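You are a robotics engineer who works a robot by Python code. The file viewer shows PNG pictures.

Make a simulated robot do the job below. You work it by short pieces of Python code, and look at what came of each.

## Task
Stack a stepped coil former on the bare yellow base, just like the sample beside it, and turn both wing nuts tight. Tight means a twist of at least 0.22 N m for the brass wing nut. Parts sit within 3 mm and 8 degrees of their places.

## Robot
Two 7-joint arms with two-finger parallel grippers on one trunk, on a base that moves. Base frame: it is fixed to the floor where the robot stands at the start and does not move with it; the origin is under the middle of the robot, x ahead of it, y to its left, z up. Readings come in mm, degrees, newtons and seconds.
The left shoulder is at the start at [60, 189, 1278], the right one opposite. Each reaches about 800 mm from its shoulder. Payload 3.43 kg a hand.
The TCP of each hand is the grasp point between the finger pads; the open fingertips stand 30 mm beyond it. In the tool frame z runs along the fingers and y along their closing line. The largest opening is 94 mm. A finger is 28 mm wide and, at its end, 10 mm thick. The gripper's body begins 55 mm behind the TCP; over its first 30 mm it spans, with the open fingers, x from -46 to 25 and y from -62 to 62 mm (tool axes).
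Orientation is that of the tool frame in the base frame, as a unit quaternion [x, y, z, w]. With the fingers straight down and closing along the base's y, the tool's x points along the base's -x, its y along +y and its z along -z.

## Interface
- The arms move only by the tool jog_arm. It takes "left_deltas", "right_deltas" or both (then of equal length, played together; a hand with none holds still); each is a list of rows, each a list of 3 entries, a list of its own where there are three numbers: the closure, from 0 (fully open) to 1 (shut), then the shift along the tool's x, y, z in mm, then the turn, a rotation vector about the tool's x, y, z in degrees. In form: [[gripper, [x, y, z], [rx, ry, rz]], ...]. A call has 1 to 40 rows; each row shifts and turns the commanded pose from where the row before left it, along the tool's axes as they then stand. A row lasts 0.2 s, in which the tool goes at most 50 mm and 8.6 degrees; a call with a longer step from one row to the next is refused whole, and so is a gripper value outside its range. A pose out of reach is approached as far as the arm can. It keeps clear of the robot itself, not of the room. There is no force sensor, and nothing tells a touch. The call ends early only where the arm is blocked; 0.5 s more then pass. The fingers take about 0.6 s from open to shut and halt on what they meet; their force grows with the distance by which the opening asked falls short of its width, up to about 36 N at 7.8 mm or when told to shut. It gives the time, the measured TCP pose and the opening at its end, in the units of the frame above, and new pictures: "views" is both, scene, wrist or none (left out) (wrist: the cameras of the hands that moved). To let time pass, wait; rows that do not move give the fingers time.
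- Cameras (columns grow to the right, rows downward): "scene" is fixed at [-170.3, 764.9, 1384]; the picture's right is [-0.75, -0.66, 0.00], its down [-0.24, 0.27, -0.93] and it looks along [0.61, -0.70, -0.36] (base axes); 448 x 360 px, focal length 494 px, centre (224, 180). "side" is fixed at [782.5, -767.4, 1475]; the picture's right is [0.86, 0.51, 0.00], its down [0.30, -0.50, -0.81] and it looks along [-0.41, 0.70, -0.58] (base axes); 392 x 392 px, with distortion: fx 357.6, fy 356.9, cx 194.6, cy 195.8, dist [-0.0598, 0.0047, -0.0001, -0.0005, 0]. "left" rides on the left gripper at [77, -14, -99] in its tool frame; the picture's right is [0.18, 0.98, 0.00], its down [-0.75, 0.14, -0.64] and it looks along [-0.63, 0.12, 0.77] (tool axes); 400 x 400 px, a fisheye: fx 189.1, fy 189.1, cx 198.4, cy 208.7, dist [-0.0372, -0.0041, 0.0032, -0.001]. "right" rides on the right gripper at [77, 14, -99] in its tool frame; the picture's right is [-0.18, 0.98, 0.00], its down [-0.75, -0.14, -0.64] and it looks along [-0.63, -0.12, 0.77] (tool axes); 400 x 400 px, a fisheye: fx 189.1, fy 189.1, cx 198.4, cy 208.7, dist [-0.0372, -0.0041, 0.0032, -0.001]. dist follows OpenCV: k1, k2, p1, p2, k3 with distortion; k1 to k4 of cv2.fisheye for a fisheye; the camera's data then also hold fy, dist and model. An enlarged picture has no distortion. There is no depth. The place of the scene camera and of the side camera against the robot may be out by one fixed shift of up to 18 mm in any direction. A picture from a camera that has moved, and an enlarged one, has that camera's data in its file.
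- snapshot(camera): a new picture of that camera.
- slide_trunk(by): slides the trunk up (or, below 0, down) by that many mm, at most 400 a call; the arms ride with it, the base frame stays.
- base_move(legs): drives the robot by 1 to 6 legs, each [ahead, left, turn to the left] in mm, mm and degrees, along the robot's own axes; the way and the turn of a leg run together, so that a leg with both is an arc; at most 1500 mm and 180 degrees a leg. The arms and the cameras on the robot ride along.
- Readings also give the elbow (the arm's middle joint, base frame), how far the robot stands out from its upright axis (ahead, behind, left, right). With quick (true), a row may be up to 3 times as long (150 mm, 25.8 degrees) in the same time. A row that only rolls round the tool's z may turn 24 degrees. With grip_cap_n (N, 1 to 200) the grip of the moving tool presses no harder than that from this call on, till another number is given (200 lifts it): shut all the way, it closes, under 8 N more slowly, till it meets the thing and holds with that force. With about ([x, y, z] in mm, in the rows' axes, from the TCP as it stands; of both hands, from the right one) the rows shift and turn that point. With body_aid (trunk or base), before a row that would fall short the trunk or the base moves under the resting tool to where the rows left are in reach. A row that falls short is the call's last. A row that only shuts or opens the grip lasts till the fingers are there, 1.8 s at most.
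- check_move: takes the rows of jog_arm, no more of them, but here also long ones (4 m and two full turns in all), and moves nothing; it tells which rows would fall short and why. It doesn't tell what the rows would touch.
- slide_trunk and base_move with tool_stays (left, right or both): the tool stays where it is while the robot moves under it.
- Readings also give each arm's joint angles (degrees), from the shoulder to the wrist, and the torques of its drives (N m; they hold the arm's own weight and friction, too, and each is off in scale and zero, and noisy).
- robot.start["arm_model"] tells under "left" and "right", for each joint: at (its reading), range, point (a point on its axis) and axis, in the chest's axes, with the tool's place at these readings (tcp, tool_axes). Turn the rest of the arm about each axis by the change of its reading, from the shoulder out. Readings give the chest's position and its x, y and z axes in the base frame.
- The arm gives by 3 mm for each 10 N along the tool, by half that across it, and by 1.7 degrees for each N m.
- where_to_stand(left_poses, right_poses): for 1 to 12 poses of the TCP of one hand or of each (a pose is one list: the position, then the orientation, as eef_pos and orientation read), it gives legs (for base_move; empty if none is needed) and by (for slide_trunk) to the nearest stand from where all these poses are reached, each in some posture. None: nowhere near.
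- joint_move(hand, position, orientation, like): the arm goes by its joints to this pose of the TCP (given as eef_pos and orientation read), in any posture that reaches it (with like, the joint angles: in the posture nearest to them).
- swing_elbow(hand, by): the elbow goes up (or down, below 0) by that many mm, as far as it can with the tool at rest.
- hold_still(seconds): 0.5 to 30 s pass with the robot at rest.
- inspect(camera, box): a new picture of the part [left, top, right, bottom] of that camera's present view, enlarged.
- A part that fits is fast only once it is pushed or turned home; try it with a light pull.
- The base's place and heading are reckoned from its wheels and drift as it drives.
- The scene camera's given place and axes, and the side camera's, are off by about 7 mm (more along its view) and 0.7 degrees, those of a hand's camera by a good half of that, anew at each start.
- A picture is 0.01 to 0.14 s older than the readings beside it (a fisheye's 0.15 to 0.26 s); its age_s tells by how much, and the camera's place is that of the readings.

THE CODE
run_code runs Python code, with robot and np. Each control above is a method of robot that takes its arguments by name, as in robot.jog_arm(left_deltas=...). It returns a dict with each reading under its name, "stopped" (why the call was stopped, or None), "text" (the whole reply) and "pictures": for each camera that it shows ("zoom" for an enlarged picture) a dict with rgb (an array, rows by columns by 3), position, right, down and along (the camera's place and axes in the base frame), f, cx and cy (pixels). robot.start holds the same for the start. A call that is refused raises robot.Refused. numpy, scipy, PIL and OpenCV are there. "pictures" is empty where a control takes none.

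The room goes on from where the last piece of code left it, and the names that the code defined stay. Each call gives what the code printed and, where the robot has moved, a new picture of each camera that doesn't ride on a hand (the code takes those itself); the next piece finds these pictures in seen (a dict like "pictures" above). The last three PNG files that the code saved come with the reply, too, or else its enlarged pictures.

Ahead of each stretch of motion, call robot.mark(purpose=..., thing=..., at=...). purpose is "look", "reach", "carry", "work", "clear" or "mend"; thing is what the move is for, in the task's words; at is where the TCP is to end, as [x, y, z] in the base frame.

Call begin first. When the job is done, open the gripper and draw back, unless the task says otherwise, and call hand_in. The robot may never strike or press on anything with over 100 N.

Request:
begin()

```text
The code runs in /workdir/runs/start0.
time_s: 0.0
left_eef_pos: [383.4, 155.4, 1152.1]
left_orientation: [0.0, 1.0, 0.0, 0.0]
left_finger_gap: 94.0
left_joint angles: [-5.8, 11.4, 17.0, 115.8, 0.1, 35.8, 5.7]
left_joint torques: [0.19, -8.49, -7.31, -3.51, 0.01, 0.0, 0.0]
left_elbow: [197.3, 174.5, 1555.2]
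right_eef_pos: [294.3, -459.4, 1107.1]
right_orientation: [0.0, 1.0, 0.001, 0.0]
right_finger_gap: 93.8
right_joint angles: [49.3, 3.1, 51.9, 85.5, 0.0, 39.4, -49.3]
right_joint torques: [0.47, -9.78, -9.34, -4.26, 0.05, 0.02, 0.07]
right_elbow: [163.4, -310.3, 1498.3]
trunk travel left (down, up): [-850.0, 140.0]
robot x, y, heading: [0.9, -1.5, -0.1]
stands out: [430.0, 230.0, 260.0, 523.0]
chest position: [2.2, -0.4, 1278.0]
chest axes: [[1.0, 0.0, -0.001], [0.0, 1.0, 0.0008], [0.001, -0.0008, 1.0]]
at 0 s; pictures: scene, side
```

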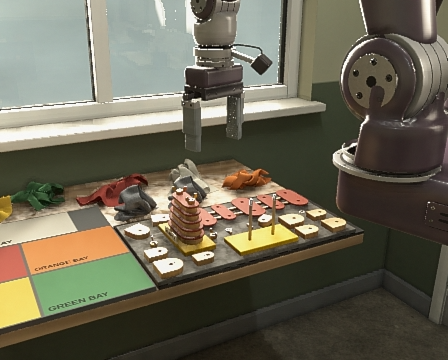

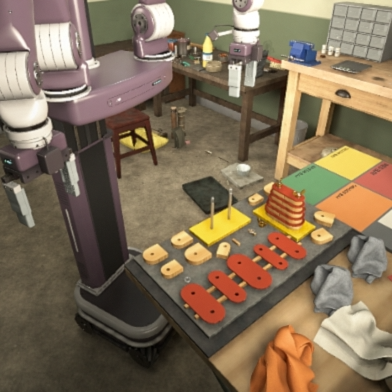

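```python
from PIL import Image
import cv2, json
print(robot.start.keys())
print(json.dumps(robot.start['arm_model']))
r=robot.inspect(camera='scene',box=[140,170,260,290]); print(r.keys()); print(r['text'])
z=r['pictures']['zoom']; print({k:v for k,v in z.items() if k!='rgb'}, z['rgb'].shape)
r=robot.inspect(camera='side',box=[235,170,345,280])
r=robot.inspect(camera='side',box=[130,190,280,340])
```

```text
dict_keys(['stopped', 'text', 'time_s', 'left_eef_pos', 'left_orientation', 'left_finger_gap', 'left_joint angles', 'left_joint torques', 'left_elbow', 'right_eef_pos', 'right_orientation', 'right_finger_gap', 'right_joint angles', 'right_joint torques', 'right_elbow', 'trunk travel left (down, up)', 'robot x, y, heading', 'stands out', 'chest position', 'chest axes', 'pictures', 'arm_model'])
{"left": {"at": [-5.8, 11.36, 16.99, 115.76, 0.06, 35.83, 5.74], "range": [[-129.0, 129.0], [-18.0, 155.0], [-26.0, 95.0], [2.0, 147.0], [-164.0, 164.0], [-115.0, 55.0], [-172.0, 172.0]], "point": [[58.8, 189.8, -99.7], [58.7, 189.8, 0.3], [89.7, 186.8, 156.0], [194.9, 176.2, 279.4], [273.4, 168.2, 229.7], [380.8, 157.2, 80.8], [381.0, 157.1, 10.8]], "axis": [[-0.001, 0.0008, 1.0], [0.101, 0.9949, -0.0007], [0.101, 0.9949, -0.0007], [0.101, 0.9949, -0.0007], [-0.5841, 0.0598, 0.8095], [0.1002, 0.995, -0.0013], [-0.002, 0.0015, 1.0]], "slides": [false, false, false, false, false, false, false], "tcp": [381.2, 156.9, -124.2], "tool_axes": [[-1.0, 0.0002, -0.002], [0.0002, 1.0, -0.0015], [0.002, -0.0015, -1.0]]}, "right": {"at": [49.33, 3.13, 51.89, 85.53, -0.01, 39.45, -49.33], "range": [[-129.0, 129.0], [-18.0, 155.0], [-26.0, 95.0], [2.0, 147.0], [-164.0, 164.0], [-115.0, 55.0], [-172.0, 172.0]], "point": [[58.8, -187.9, -99.4], [58.7, -187.8, 0.6], [64.2, -194.3, 159.1], [161.9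, -308.0, 221.9], [215.2, -370.0, 177.2], [291.5, -458.8, 35.4], [291.6, -458.8, -34.6]], "axis": [[0.001, -0.0008, -1.0], [0.7585, 0.6516, 0.0002], [0.7585, 0.6516, 0.0002], [0.7585, 0.6516, 0.0002], [0.4148, -0.4826, -0.7714], [0.7584, 0.6518, 0.0001], [0.0009, -0.0009, -1.0]], "slides": [false, false, false, false, false, false, false], "tcp": [291.7, -459.0, -169.6], "tool_axes": [[-1.0, -0.0001, -0.0009], [-0.0001, 1.0, -0.0009], [0.0009, -0.0009, -1.0]]}}
dict_keys(['stopped', 'text', '3.00 times; it has an f, cx and cy of its own', 'pictures'])
3.00 times; it has an f, cx and cy of its own
{'position': array([-170.3,  764.9, 1384. ]), 'right': array([-0.7511, -0.6602,  0.    ]), 'down': array([-0.2406,  0.2737, -0.9312]), 'along': array([ 0.6148, -0.6994, -0.3644]), 'f': 1483.6, 'cx': 296.0, 'cy': 30.0, 'age_s': 0.116} (360, 448, 3)
at 0 s; pictures: 002_zoom.png, 003_zoom.png, 004_zoom.png
```

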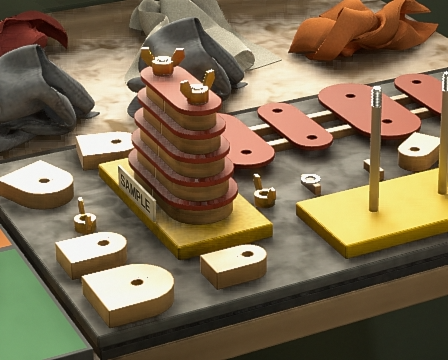

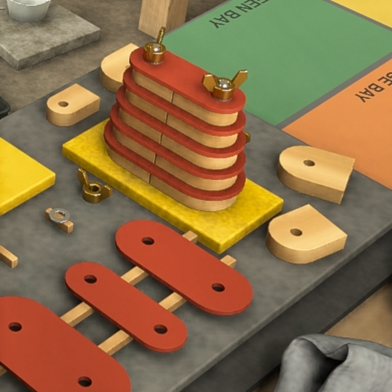

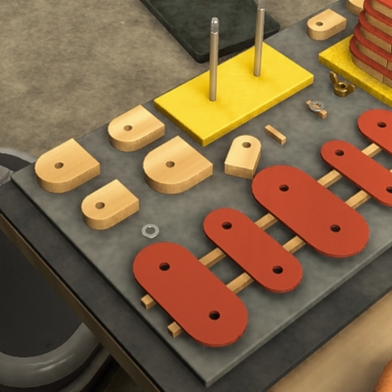

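```python
import os
def save(p,name,scale=1):
    im=Image.fromarray(np.asarray(p['rgb'] if isinstance(p,dict) else p).astype(np.uint8))
    if scale!=1: im=im.resize((int(im.width*scale),int(im.height*scale)),Image.LANCZOS)
    im.save(name)
Z={}
def insp(cam,box,name=None,scale=2):
    p=robot.inspect(camera=cam,box=[int(b) for b in box])['pictures']['zoom']
    if name:
        Z[name]=p; save(p,name+'.png',scale)
    return p
insp('scene',[155,182,230,250],'sc_sample',2)
insp('side',[252,172,318,238],'sd_sample',2)
insp('scene',[215,180,350,270],'sc_right',2)
```

```text
at 0 s; pictures: sc_sample.png, sd_sample.png, sc_right.png
```

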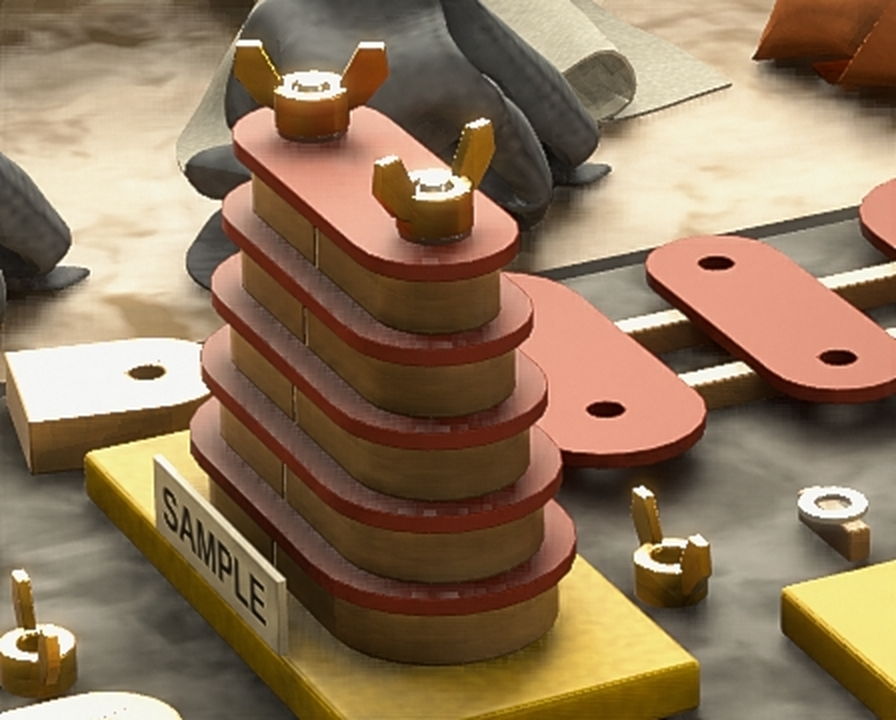

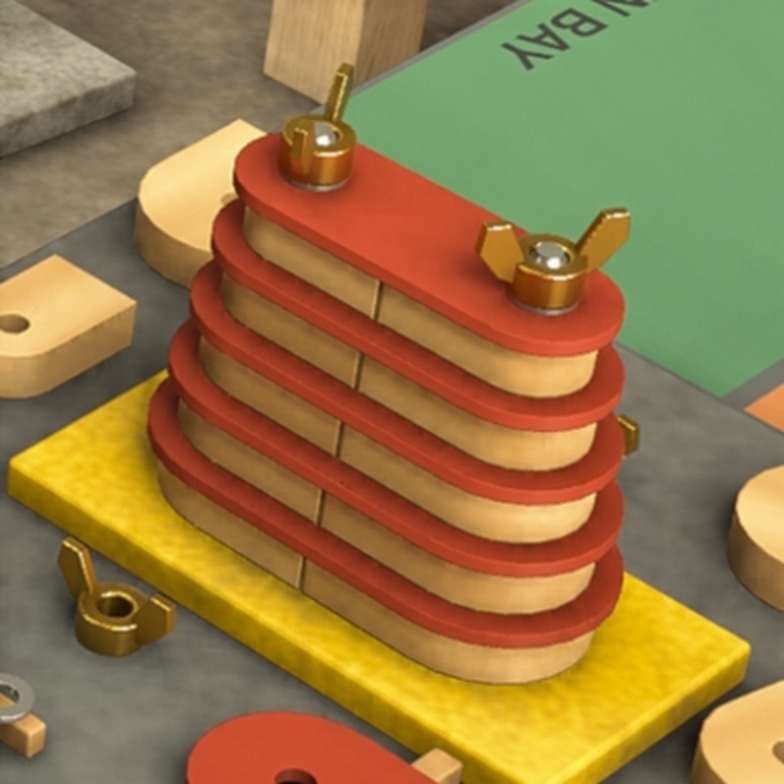

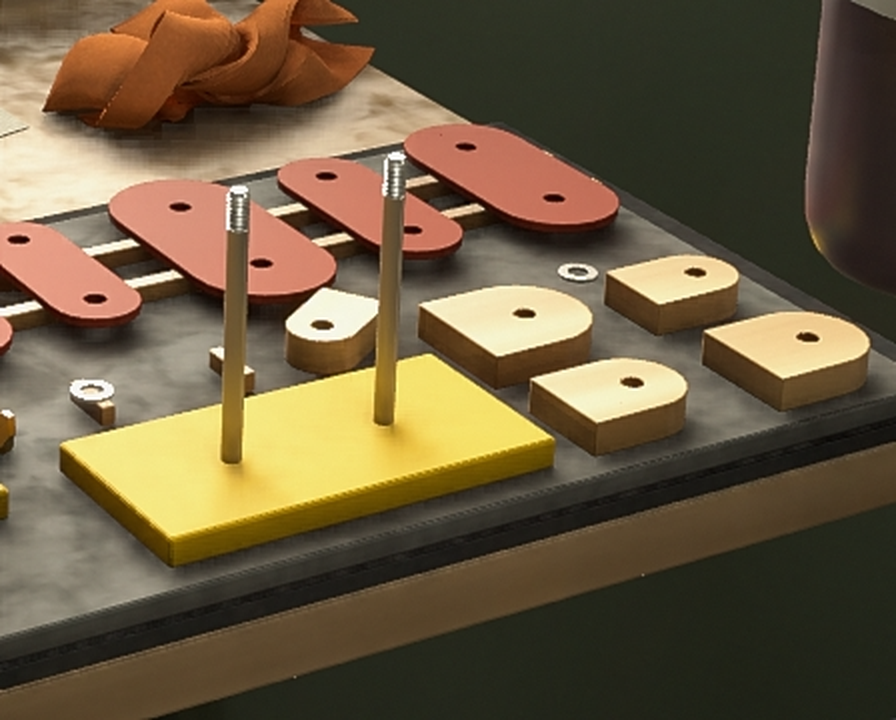

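```python
for c in ['left','right']:
    r=robot.snapshot(camera=c); p=r['pictures'][c]; Z[c+'0']=p; save(p,c+'0.png',2); print({k:v for k,v in p.items() if k!='rgb'})
print({k:{a:b for a,b in v.items() if a!='rgb'} for k,v in robot.start['pictures'].items()})
```

```text
{'position': array([ 305.6,  139.2, 1253. ]), 'right': array([-1.826e-01,  9.832e-01, -3.000e-04]), 'down': array([0.7542, 0.1403, 0.6415]), 'along': array([ 0.6308,  0.1169, -0.7671]), 'f': 189.1, 'cx': 198.4, 'cy': 208.7, 'fy': 189.1, 'dist': array([-0.0372, -0.0041,  0.0032, -0.001 ]), 'model': 'fisheye', 'age_s': 0.238}
{'position': array([ 217. , -447.5, 1205.7]), 'right': array([1.853e-01, 9.827e-01, 6.000e-04]), 'down': array([ 0.7544, -0.1426,  0.6407]), 'along': array([ 0.6297, -0.1183, -0.7678]), 'f': 189.1, 'cx': 198.4, 'cy': 208.7, 'fy': 189.1, 'dist': array([-0.0372, -0.0041,  0.0032, -0.001 ]), 'model': 'fisheye', 'age_s': 0.226}
{'scene': {'position': array([-170.3,  764.9, 1384. ]), 'right': array([-0.7511, -0.6602,  0.    ]), 'down': array([-0.2406,  0.2737, -0.9312]), 'along': array([ 0.6148, -0.6994, -0.3644]), 'f': 494.5, 'cx': 224.0, 'cy': 180.0, 'age_s': 0.116}, 'right': {'position': array([ 217. , -447.5, 1205.7]), 'right': array([1.853e-01, 9.827e-01, 6.000e-04]), 'down': array([ 0.7544, -0.1426,  0.6407]), 'along': array([ 0.6297, -0.1183, -0.7678]), 'f': 189.1, 'cx': 198.4, 'cy': 208.7, 'fy': 189.1, 'dist': array([-0.0372, -0.0041,  0.0032, -0.001 ]), 'model': 'fisheye', 'age_s': 0.226}, 'left': {'position': array([ 305.6,  139.2, 1253. ]), 'right': array([-1.826e-01,  9.832e-01, -3.000e-04]), 'down': array([0.7542, 0.1403, 0.6415]), 'along': array([ 0.6308,  0.1169, -0.7671]), 'f': 189.1, 'cx': 198.4, 'cy': 208.7, 'fy': 189.1, 'dist': array([-0.0372, -0.0041,  0.0032, -0.001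 ]), 'model': 'fisheye', 'age_s': 0.238}, 'side': {'position': array([ 782.5, -767.4, 1475. ]), 'right': array([0.8616, 0.5076, 0.    ]), 'down': array([ 0.2969, -0.5039, -0.8111]), 'along': array([-0.4118,  0.6989, -0.5848]), 'f': 357.6, 'cx': 194.6, 'cy': 195.8, 'fy': 356.9, 'dist': array([-0.0598,  0.0047, -0.0001, -0.0005,  0.    ]), 'model': 'radial', 'age_s': 0.072}}
at 0 s; pictures: left0.png, right0.png
```

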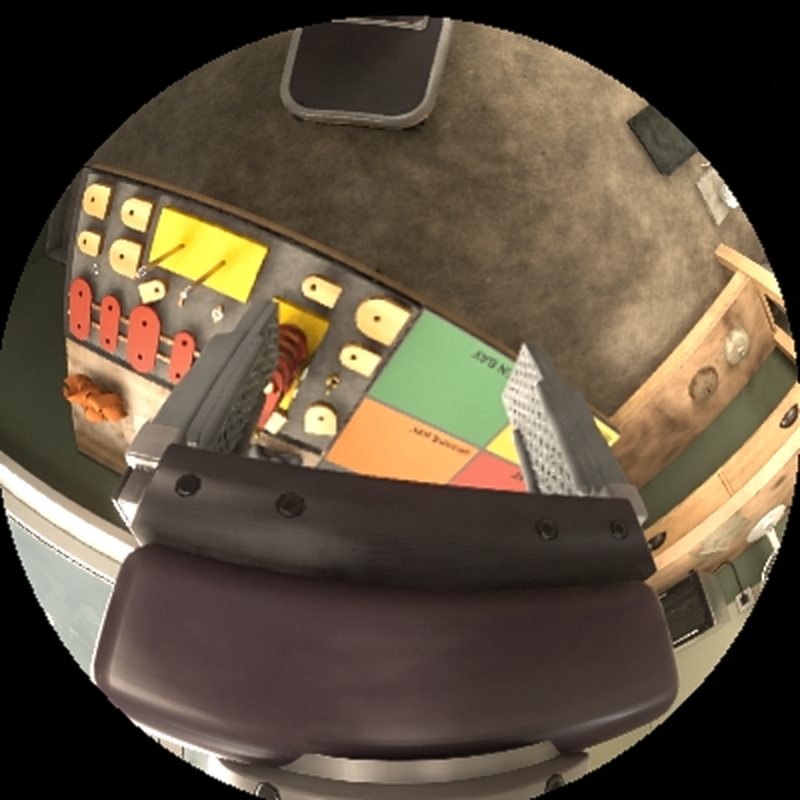

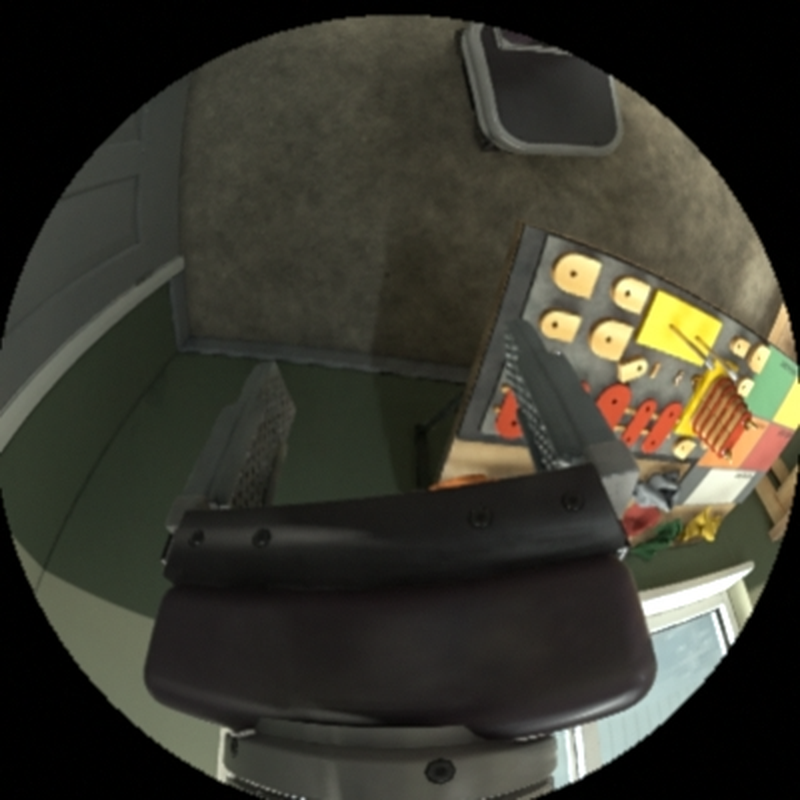

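```python
p=insp('left',[30,80,140,190],'L0a',2.4);print({k:v for k,v in p.items() if k!='rgb'},p['rgb'].shape)
p=insp('left',[120,125,220,225],'L0b',2.4)
p=insp('right',[265,115,385,235],'R0a',2.4)
```

```text
{'position': array([ 305.6,  139.2, 1253. ]), 'right': array([-1.826e-01,  9.832e-01, -3.000e-04]), 'down': array([0.7542, 0.1403, 0.6415]), 'along': array([ 0.6308,  0.1169, -0.7671]), 'f': 195.9, 'cx': 420.1, 'cy': 420.1, 'age_s': 0.238} (400, 400, 3)
at 0 s; pictures: L0a.png, L0b.png, R0a.png
```

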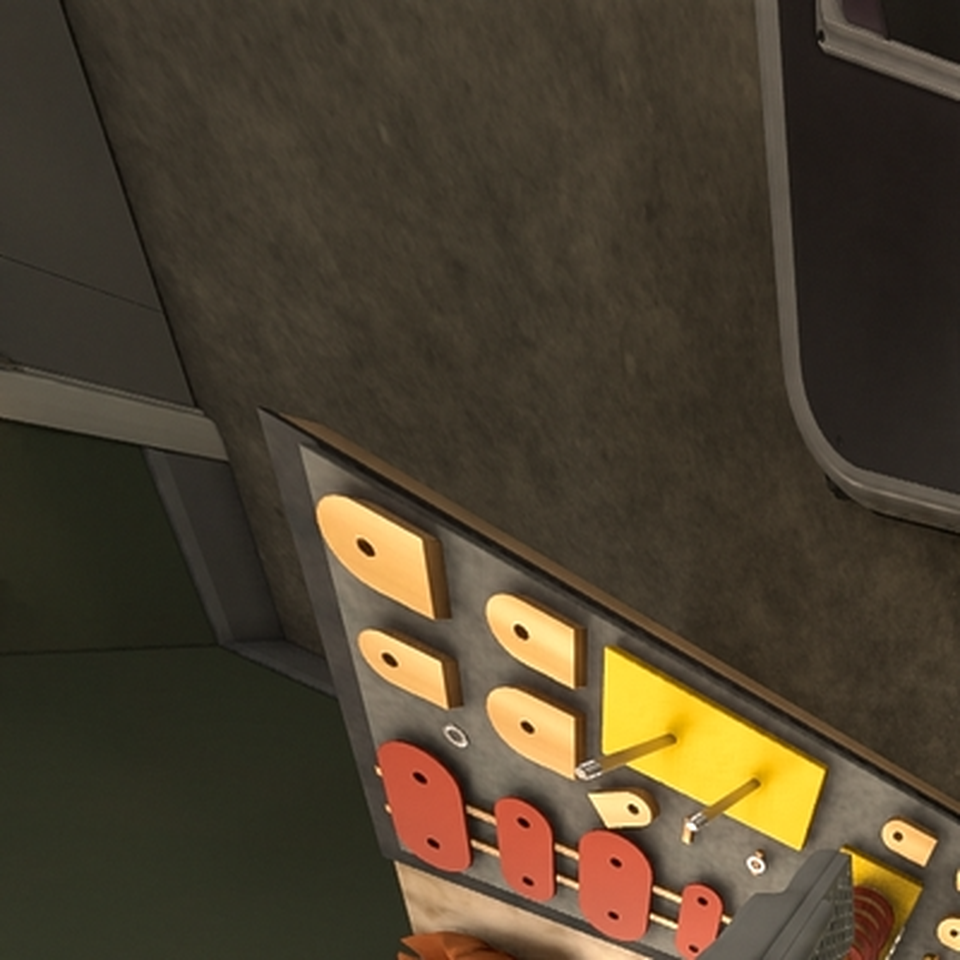

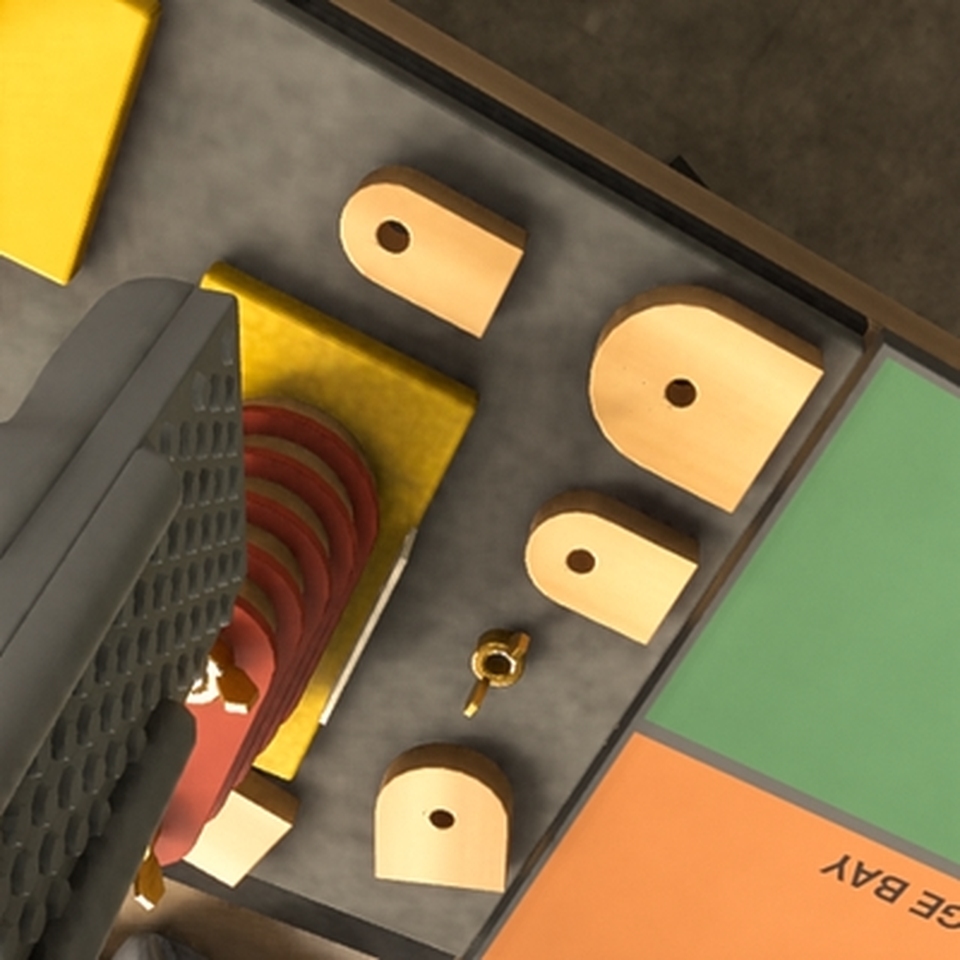

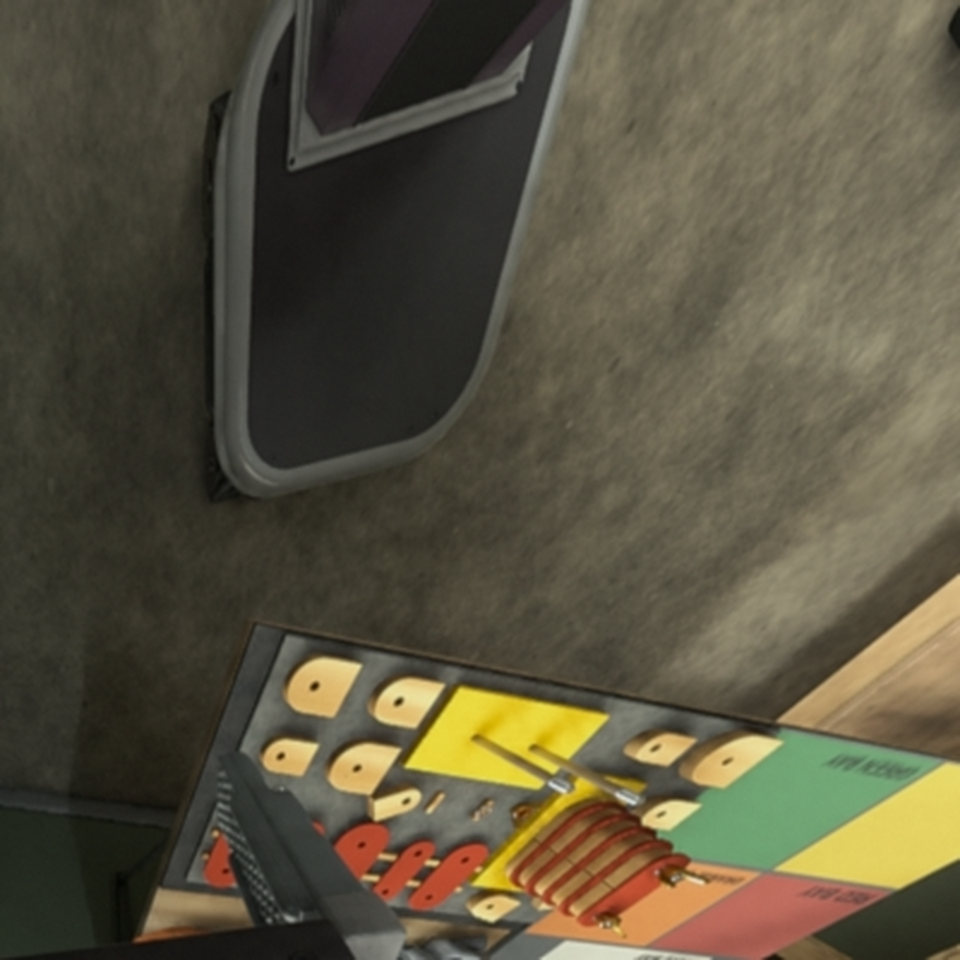

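```python
lib = r'''
import numpy as np, cv2
from PIL import Image
from scipy.spatial.transform import Rotation as Rot
from scipy.optimize import least_squares
from scipy import ndimage as ndi
def camR(p):
    M=np.stack([p['right'],p['down'],p['along']],1).astype(float)
    U,_,Vt=np.linalg.svd(M); return U@Vt
def ray(p,u,v):
    x=(u-p['cx'])/p['f']; y=(v-p['cy'])/p.get('fy',p['f'])
    m=p.get('model')
    if m=='fisheye':
        td=np.hypot(x,y); t=td; k=p['dist']
        for i in range(20):
            t=td/(1+k[0]*t**2+k[1]*t**4+k[2]*t**6+k[3]*t**8)
        d=np.array([np.sin(t)*x/max(td,1e-9),np.sin(t)*y/max(td,1e-9),np.cos(t)])
    elif m=='radial':
        q=cv2.undistortPoints(np.array([[[x,y]]],float),np.eye(3),np.array(p['dist']))[0,0]
        d=np.array([q[0],q[1],1.])
    else: d=np.array([x,y,1.])
    d=camR(p)@d
    return np.array(p['position'],float),d/np.linalg.norm(d)
def proj(p,X):
    X=np.asarray(X,float); c=(X-p['position'])@camR(p)
    m=p.get('model')
    if m=='fisheye':
        r=np.hypot(c[...,0],c[...,1]); t=np.arctan2(r,c[...,2]); k=p['dist']
        td=t*(1+k[0]*t**2+k[1]*t**4+k[2]*t**6+k[3]*t**8)
        x=td*c[...,0]/np.maximum(r,1e-9); y=td*c[...,1]/np.maximum(r,1e-9)
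    else:
        x=c[...,0]/c[...,2]; y=c[...,1]/c[...,2]
        if m=='radial':
            k1,k2,p1,p2,k3=p['dist']; r2=x*x+y*y; s=1+k1*r2+k2*r2**2+k3*r2**3
            x,y=x*s+2*p1*x*y+p2*(r2+2*x*x), y*s+p1*(r2+2*y*y)+2*p2*x*y
    return np.stack([p['f']*x+p['cx'],p.get('fy',p['f'])*y+p['cy']],-1)
def onz(p,u,v,z):
    o,d=ray(p,u,v); return o+d*(z-o[2])/d[2]
def tri(rays):
    A=np.zeros((3,3)); b=np.zeros(3)
    for o,d in rays:
        M=np.eye(3)-np.outer(d,d); A+=M; b+=M@o
    X=np.linalg.solve(A,b)
    return X,[float(np.linalg.norm(np.cross(X-o,d))) for o,d in rays]
def sample(p,uv):
    return cv2.remap(np.asarray(p['rgb']).astype(np.uint8),(uv[...,0]-.5).astype(np.float32),(uv[...,1]-.5).astype(np.float32),cv2.INTER_CUBIC)
def ortho(p,cx,cy,z,half=50,s=8):
    # picture: up = +x, left = +y
    n=int(2*half*s); g=(np.arange(n)+.5)/s-half
    X=np.stack([cx-g[:,None]+0*g[None,:],cy-g[None,:]+0*g[:,None],np.full((n,n),float(z))],-1)
    return sample(p,proj(p,X))
'''
open('lib.py','w').write(lib); exec(lib)
Z['sd_tray']=insp('side',[130,190,280,340])
S=lambda n,u,v,s: ray(Z[n],u/s,v/s)
np.set_printoptions(precision=1,suppress=True,linewidth=160)
pts={
'studR_foot':[S('sc_right',385,421,2),S('sd_tray',213,99,1),S('L0a',672,739,2.4),S('R0a',477,740,2.4)],
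'studL_foot':[S('sc_right',231,459,2),S('sd_tray',257,74,1),S('L0a',756,783,2.4),S('R0a',536,749,2.4)],
'studR_top':[S('sc_right',395,156,2),S('sd_tray',215,19,1),S('L0a',582,772,2.4),S('R0a',567,788,2.4)],
'A':[S('sc_right',807,337,2),S('sd_tray',58.5,166,1),S('L0a',366,547,2.4),S('R0a',315,686,2.4)],
'B':[S('sc_right',632,382,2),S('sd_tray',131,123,1),S('L0a',521,631,2.4),S('R0a',399,702,2.4)],
'C':[S('sc_right',694,272,2),S('sd_tray',100,205,1),S('L0a',390,660,2.4),S('R0a',281,756,2.4)],
'D':[S('sc_right',524,313,2),S('sd_tray',170,164,1),S('L0a',528,727,2.4),S('R0a',357,768,2.4)],
'E':[S('sc_right',322,325,2),S('sd_tray',246,145,1),S('L0a',633,809,2.4),S('R0a',406,800,2.4)],
'w1':[S('sc_right',577,271,2),S('sd_tray',150.5,231,1),S('L0a',455,736,2.4)],
'w2':[S('sc_right',92,390,2),S('sd_tray',315,106,1),S('L0a',756,863,2.4)],
'p1a':[S('sc_right',554,198,2),S('sd_tray',164,267,1),S('L0a',419,777,2.4)],
'p1b':[S('sc_right',466,147,2),S('sd_tray',214,315,1),S('L0a',433,843,2.4)],
}
for k,v in pts.items():
    X,e=tri(v); print(k,X,np.array(e))
```

```text
studR_foot [ 439.7 -109.   828.3] [ 1.6  8.5 10.7  3.6]
studL_foot [461.8 -48.  828.5] [ 2.7  8.6 10.8  2.9]
studR_top [ 438.9 -109.7  930.6] [3.8 9.5 9.6 6.3]
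A [ 357.9 -271.8  829.4] [ 2.7  6.8 10.   4. ]
B [ 386.8 -191.7  831.4] [ 1.6 10.9 10.9  6.8]
C [ 421.4 -294.6  829.5] [2.5 7.4 9.7 3.9]
D [ 450.3 -216.7  829.3] [2.5 8.3 9.9 4. ]
E [ 502.1 -155.9  828.9] [3.  9.  9.8 3.8]
w1 [ 470.5 -285.6  817.4] [1.9 7.6 9.4]
w2 [536.1 -59.5 825.9] [ 3.1  8.1 10.6]
p1a [ 506.4 -322.   827.5] [1.8 7.9 9.7]
p1b [ 567.1 -344.1  827.1] [1.2 8.4 9.5]
at 0 s; pictures: 013_zoom.png
```

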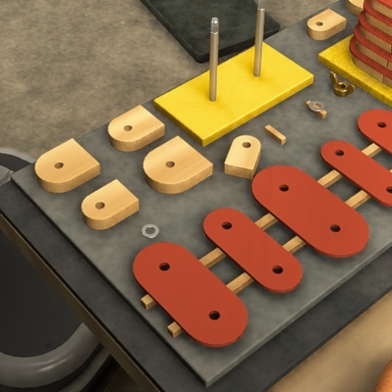

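```python
FULL={c:robot.snapshot(camera=c)['pictures'][c] for c in ['scene','side','left','right']}
def zoom_at(cam,X,half,full=None):
    p=full or FULL[cam]; u,v=proj(p,X); H,W=p['rgb'].shape[:2]
    hw=half*W/H
    l=int(round(np.clip(u-hw,0,W-2*hw))); t=int(round(np.clip(v-half,0,H-2*half)))
    return robot.inspect(camera=cam,box=[l,t,min(W,int(l+2*hw)),min(H,int(t+2*half))])['pictures']['zoom']
for k,(u,v) in dict(F=(393,236),G=(680,393),H=(580,561),I=(441,818),n1=(498,662)).items():
    print(k,onz(Z['L0b'],u/2.4,v/2.4,829))
p=insp('side',[215,45,280,110],'g1',2)
p=insp('scene',[160,40,280,160],'g2',2)
p=insp('side',[0,135,100,235],'g3',2)
```

```text
F [473.8  69.4 829. ]
G [504.2 151.8 829. ]
H [564.6 129.7 829. ]
I [676.9  93.  829. ]
n1 [606.9 107.6 829. ]
at 0 s; pictures: g1.png, g2.png, g3.png
```

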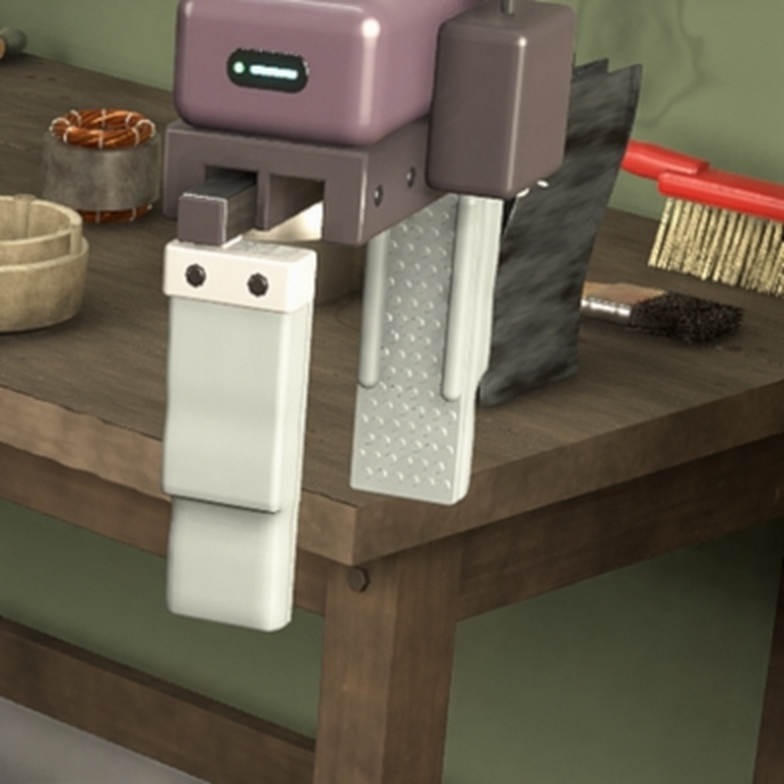

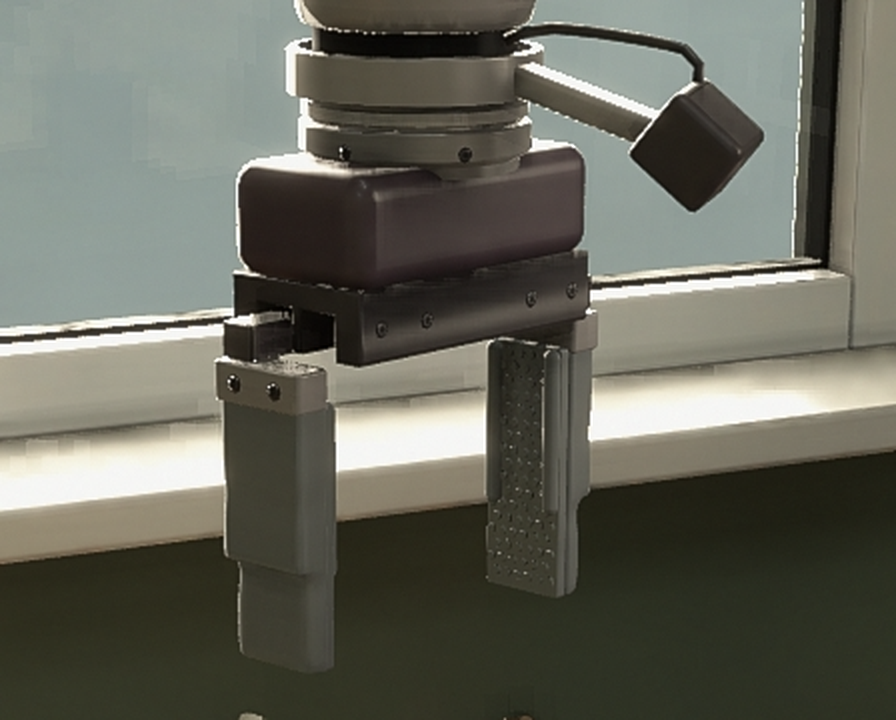

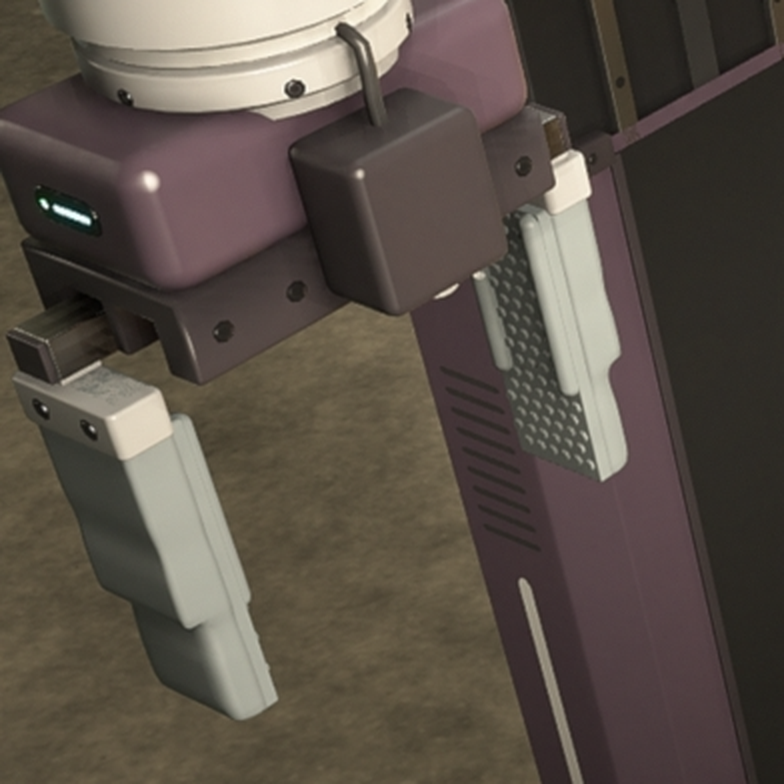

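```python
# first crude alignment of the cameras (shift only) so that tiles are centred
P0=dict(A=[357.9,-271.8],B=[386.8,-191.7],C=[421.4,-294.6],D=[450.3,-216.7],E=[502.1,-155.9],F=[473.8,69.4],G=[504.2,151.8],H=[564.6,129.7],I=[676.9,93],J=[660,10])
HALF=dict(scene=30,side=33,left=20,right=20)
T={}
def tiles(names,pts,z=829,half=60,s=2.5,cams=('scene','side','left','right')):
    rows=[]
    for c in cams:
        row=[]
        for n in names:
            x,y=pts[n][:2]
            p=zoom_at(c,[x,y,z],HALF[c]); T[n,c]=p
            row.append(ortho(p,x,y,z,half,s))
        rows.append(np.hstack(row))
    return np.vstack(rows)
save(tiles('ABCDE',P0),'t1.png'); save(tiles('FGHIJ',P0),'t2.png')
```

```text
at 0 s; pictures: t1.png, t2.png
```

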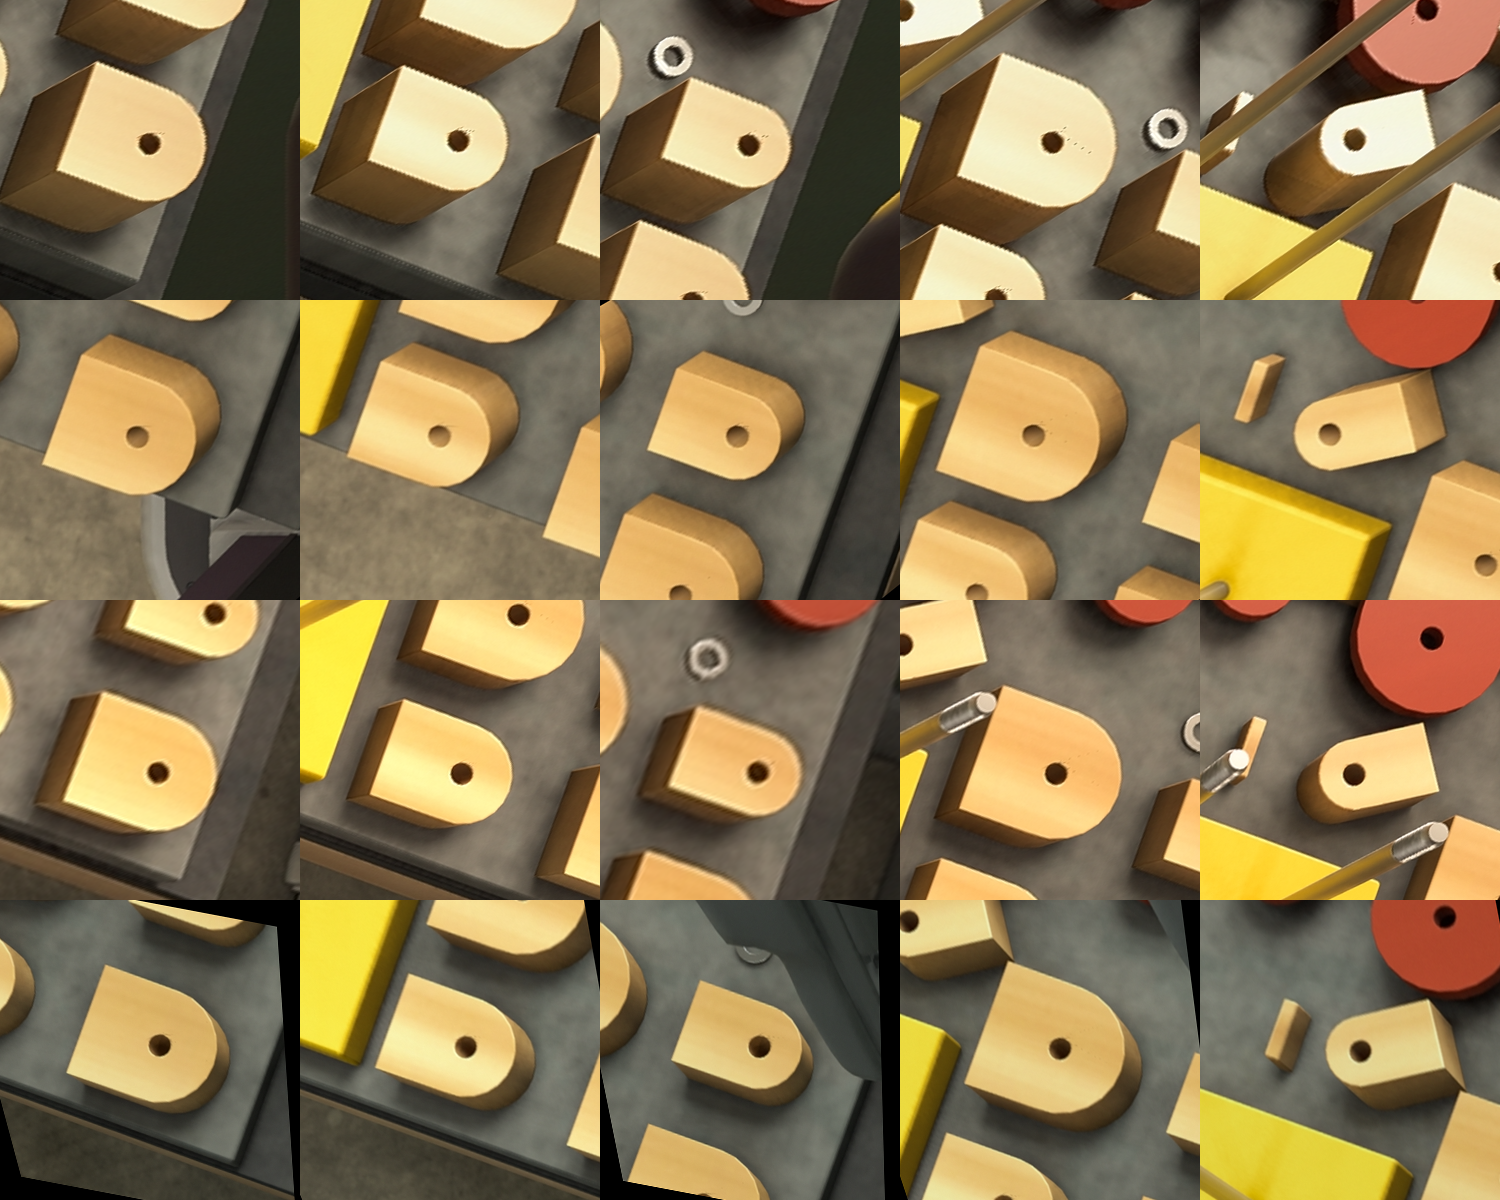

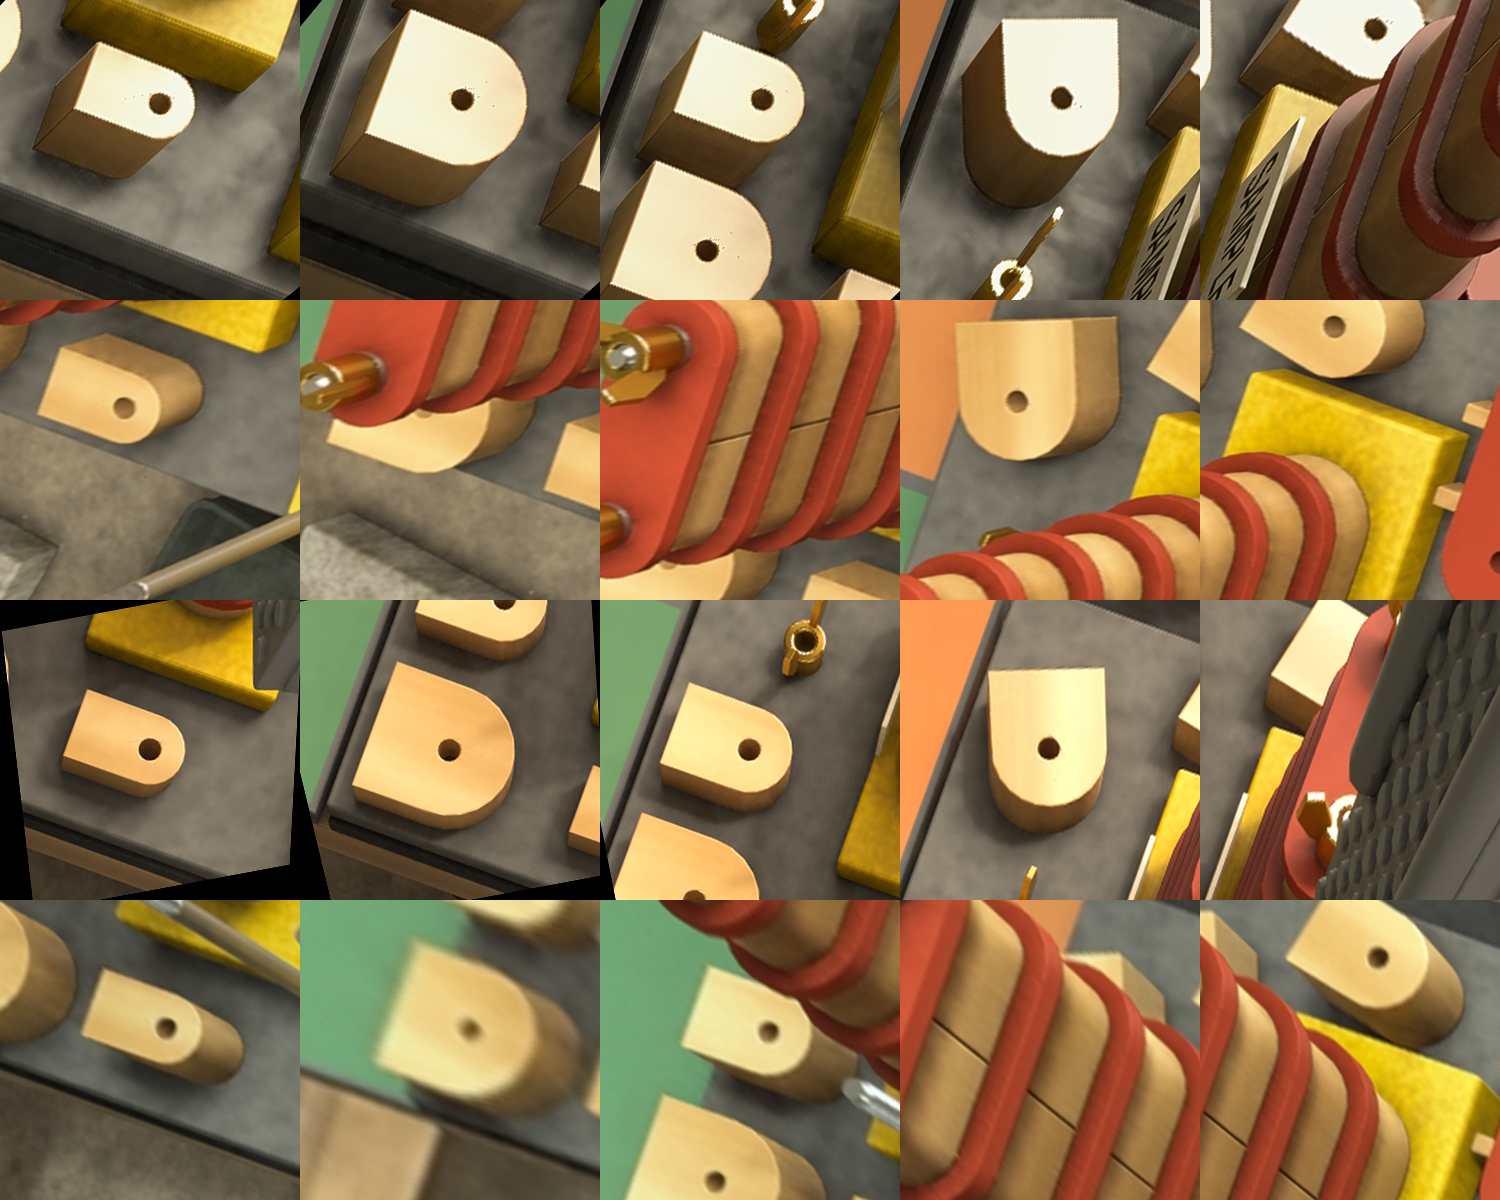

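```python
lib2=r'''
def samplef(p,X,ch=None):
    uv=proj(p,X); img=np.asarray(p['rgb']).astype(np.float32)
    if ch is None: g=img.mean(2)
    elif callable(ch): g=ch(img)
    else: g=img@np.array(ch,np.float32)
    return ndi.map_coordinates(g,[uv[...,1]-.5,uv[...,0]-.5],order=1,mode='nearest')
def fit_circle(p,c,z,r0,dr=1.8,sign=1,ch=None,iters=3,ang=None,fixr=False):
    c=np.array(c[:2],float); r=r0
    a=np.radians(np.arange(0,360,5.)) if ang is None else np.radians(ang)
    for it in range(iters):
        t=np.arange(-dr,dr+1e-6,.05)+r
        D=np.stack([np.cos(a),np.sin(a)],1)
        X=np.concatenate([c+D[:,None,:]*t[None,:,None],np.full((len(a),len(t),1),float(z))],-1)
        g=ndi.gaussian_filter1d(samplef(p,X,ch),4,axis=1,order=1)*sign
        k=g.argmax(1); w=g.max(1); E=c+D*t[k][:,None]
        ok=w>0.25*np.median(w)
        if fixr:
            s=least_squares(lambda q:np.linalg.norm(E[ok]-q,axis=1)-r0,c,loss='cauchy',f_scale=.15); c=s.x
        else:
            s=least_squares(lambda q:np.linalg.norm(E[ok]-q[:2],axis=1)-q[2],[*c,r],loss='cauchy',f_scale=.15); c=s.x[:2]; r=s.x[2]
        dr=max(dr*.7,min(dr,.9))
    return np.array([*c,z]),r,float(np.median(abs(s.fun)))
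'''
open('lib2.py','w').write(lib2); exec(lib2)
px={'scene':dict(A=(150,143),B=(458,140),C=(749,145),D=(1053,142),E=(1354,139),F=(160,103),G=(462,99),H=(762,99),I=(1062,97),J=(1376,28)),
'side':dict(A=(138,436),B=(439,435),C=(738,435),D=(1034,435),E=(1330,434),F=(124,407),I=(1017,401),J=(1335,326)),
'left':dict(A=(158,772),B=(462,773),C=(758,772),D=(1056,773),E=(1354,774),F=(150,749),G=(450,749),H=(749,749),I=(1049,748)),
'right':dict(A=(160,1045),B=(466,1047),C=(760,1046),D=(1060,1048),E=(1361,1051),F=(166,1027),H=(768,1031),J=(1378,957))}
OBS=[]  # (point name, camera, picture, uv)
np.set_printoptions(precision=2)
for c in px:
    for n,(u,v) in px[c].items():
        x=P0[n][0]+60-(v%300)/2.5; y=P0[n][1]+60-(u%300)/2.5
        p=zoom_at(c,[x,y,829],HALF[c])
        X,r,e=fit_circle(p,[x,y],829,4.4); print(c,n,X,round(r,2),round(e,2))
        OBS.append((n,c,p,proj(p,X)))
# fingertip pictures
st=robot.start
def pose(r,h): return np.array(r[h+'_eef_pos'],float),Rot.from_quat(r[h+'_orientation']).as_matrix()
for nm,c,h in [('f1','side','left'),('f2','scene','left'),('f3','side','right')]:
    t,R=pose(st,h); p=zoom_at(c,t+R@[0,0,10],33 if nm!='f3' else 45); Z[nm]=p; save(p,nm+'.png',2.5)
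```

```text
scene A [ 360.36 -271.66  829.  ] 4.31 0.08
scene B [ 390.45 -195.03  829.  ] 4.34 0.1
scene C [ 423.24 -294.14  829.  ] 4.33 0.05
scene D [ 453.28 -217.69  829.  ] 4.32 0.1
scene E [ 506.13 -157.8   829.  ] 4.4 0.1
scene F [492.33  65.35 829.  ] 4.4 0.06
scene G [524.33 146.87 829.  ] 4.45 0.09
scene H [584.8  124.73 829.  ] 4.49 0.1
scene I [697.56  88.23 829.  ] 4.39 0.14
scene J [708.29  -0.24 829.  ] 4.4 0.15
side A [ 363.07 -266.81  829.  ] 4.43 0.1
side B [ 392.31 -187.5   829.  ] 4.45 0.05
side C [ 426.72 -289.61  829.  ] 4.49 0.05
side D [ 455.98 -210.2   829.  ] 4.46 0.06
side E [ 508.26 -147.88  829.  ] 4.45 0.05
side F [490.53  79.69 829.  ] 4.39 0.06
side I [696.12 106.11 829.  ] 4.4 0.1
side J [709.22  16.26 829.  ] 4.44 0.05
left A [ 348.69 -275.22  829.  ] 4.32 0.1
left B [ 377.27 -196.4   829.  ] 4.41 0.06
left C [ 412.4  -297.82  829.  ] 4.16 0.2
left D [ 440.83 -219.16  829.  ] 4.4 0.05
left E [ 492.45 -157.43  829.  ] 4.47 0.05
left F [474.04  69.42 829.  ] 4.47 0.04
left G [504.14 152.06 829.  ] 4.46 0.05
left H [564.71 129.96 829.  ] 4.45 0.05
left I [677.45  93.4  829.  ] 4.44 0.05
right A [ 359.67 -275.71  829.  ] 4.35 0.01
right B [ 387.88 -198.07  829.  ] 4.3 0.05
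right C [ 422.65 -298.48  829.  ] 4.38 0.05
right D [ 450.68 -220.82  829.  ] 4.31 0.05
right E [ 501.69 -159.98  829.  ] 4.31 0.05
right F [482.44  63.02 829.  ] 4.11 0.15
right H [571.49 122.22 829.  ] 4.13 0.13
right J [696.98  -1.2  829.  ] 4.16 0.1
at 0 s; pictures: f1.png, f2.png, f3.png
```

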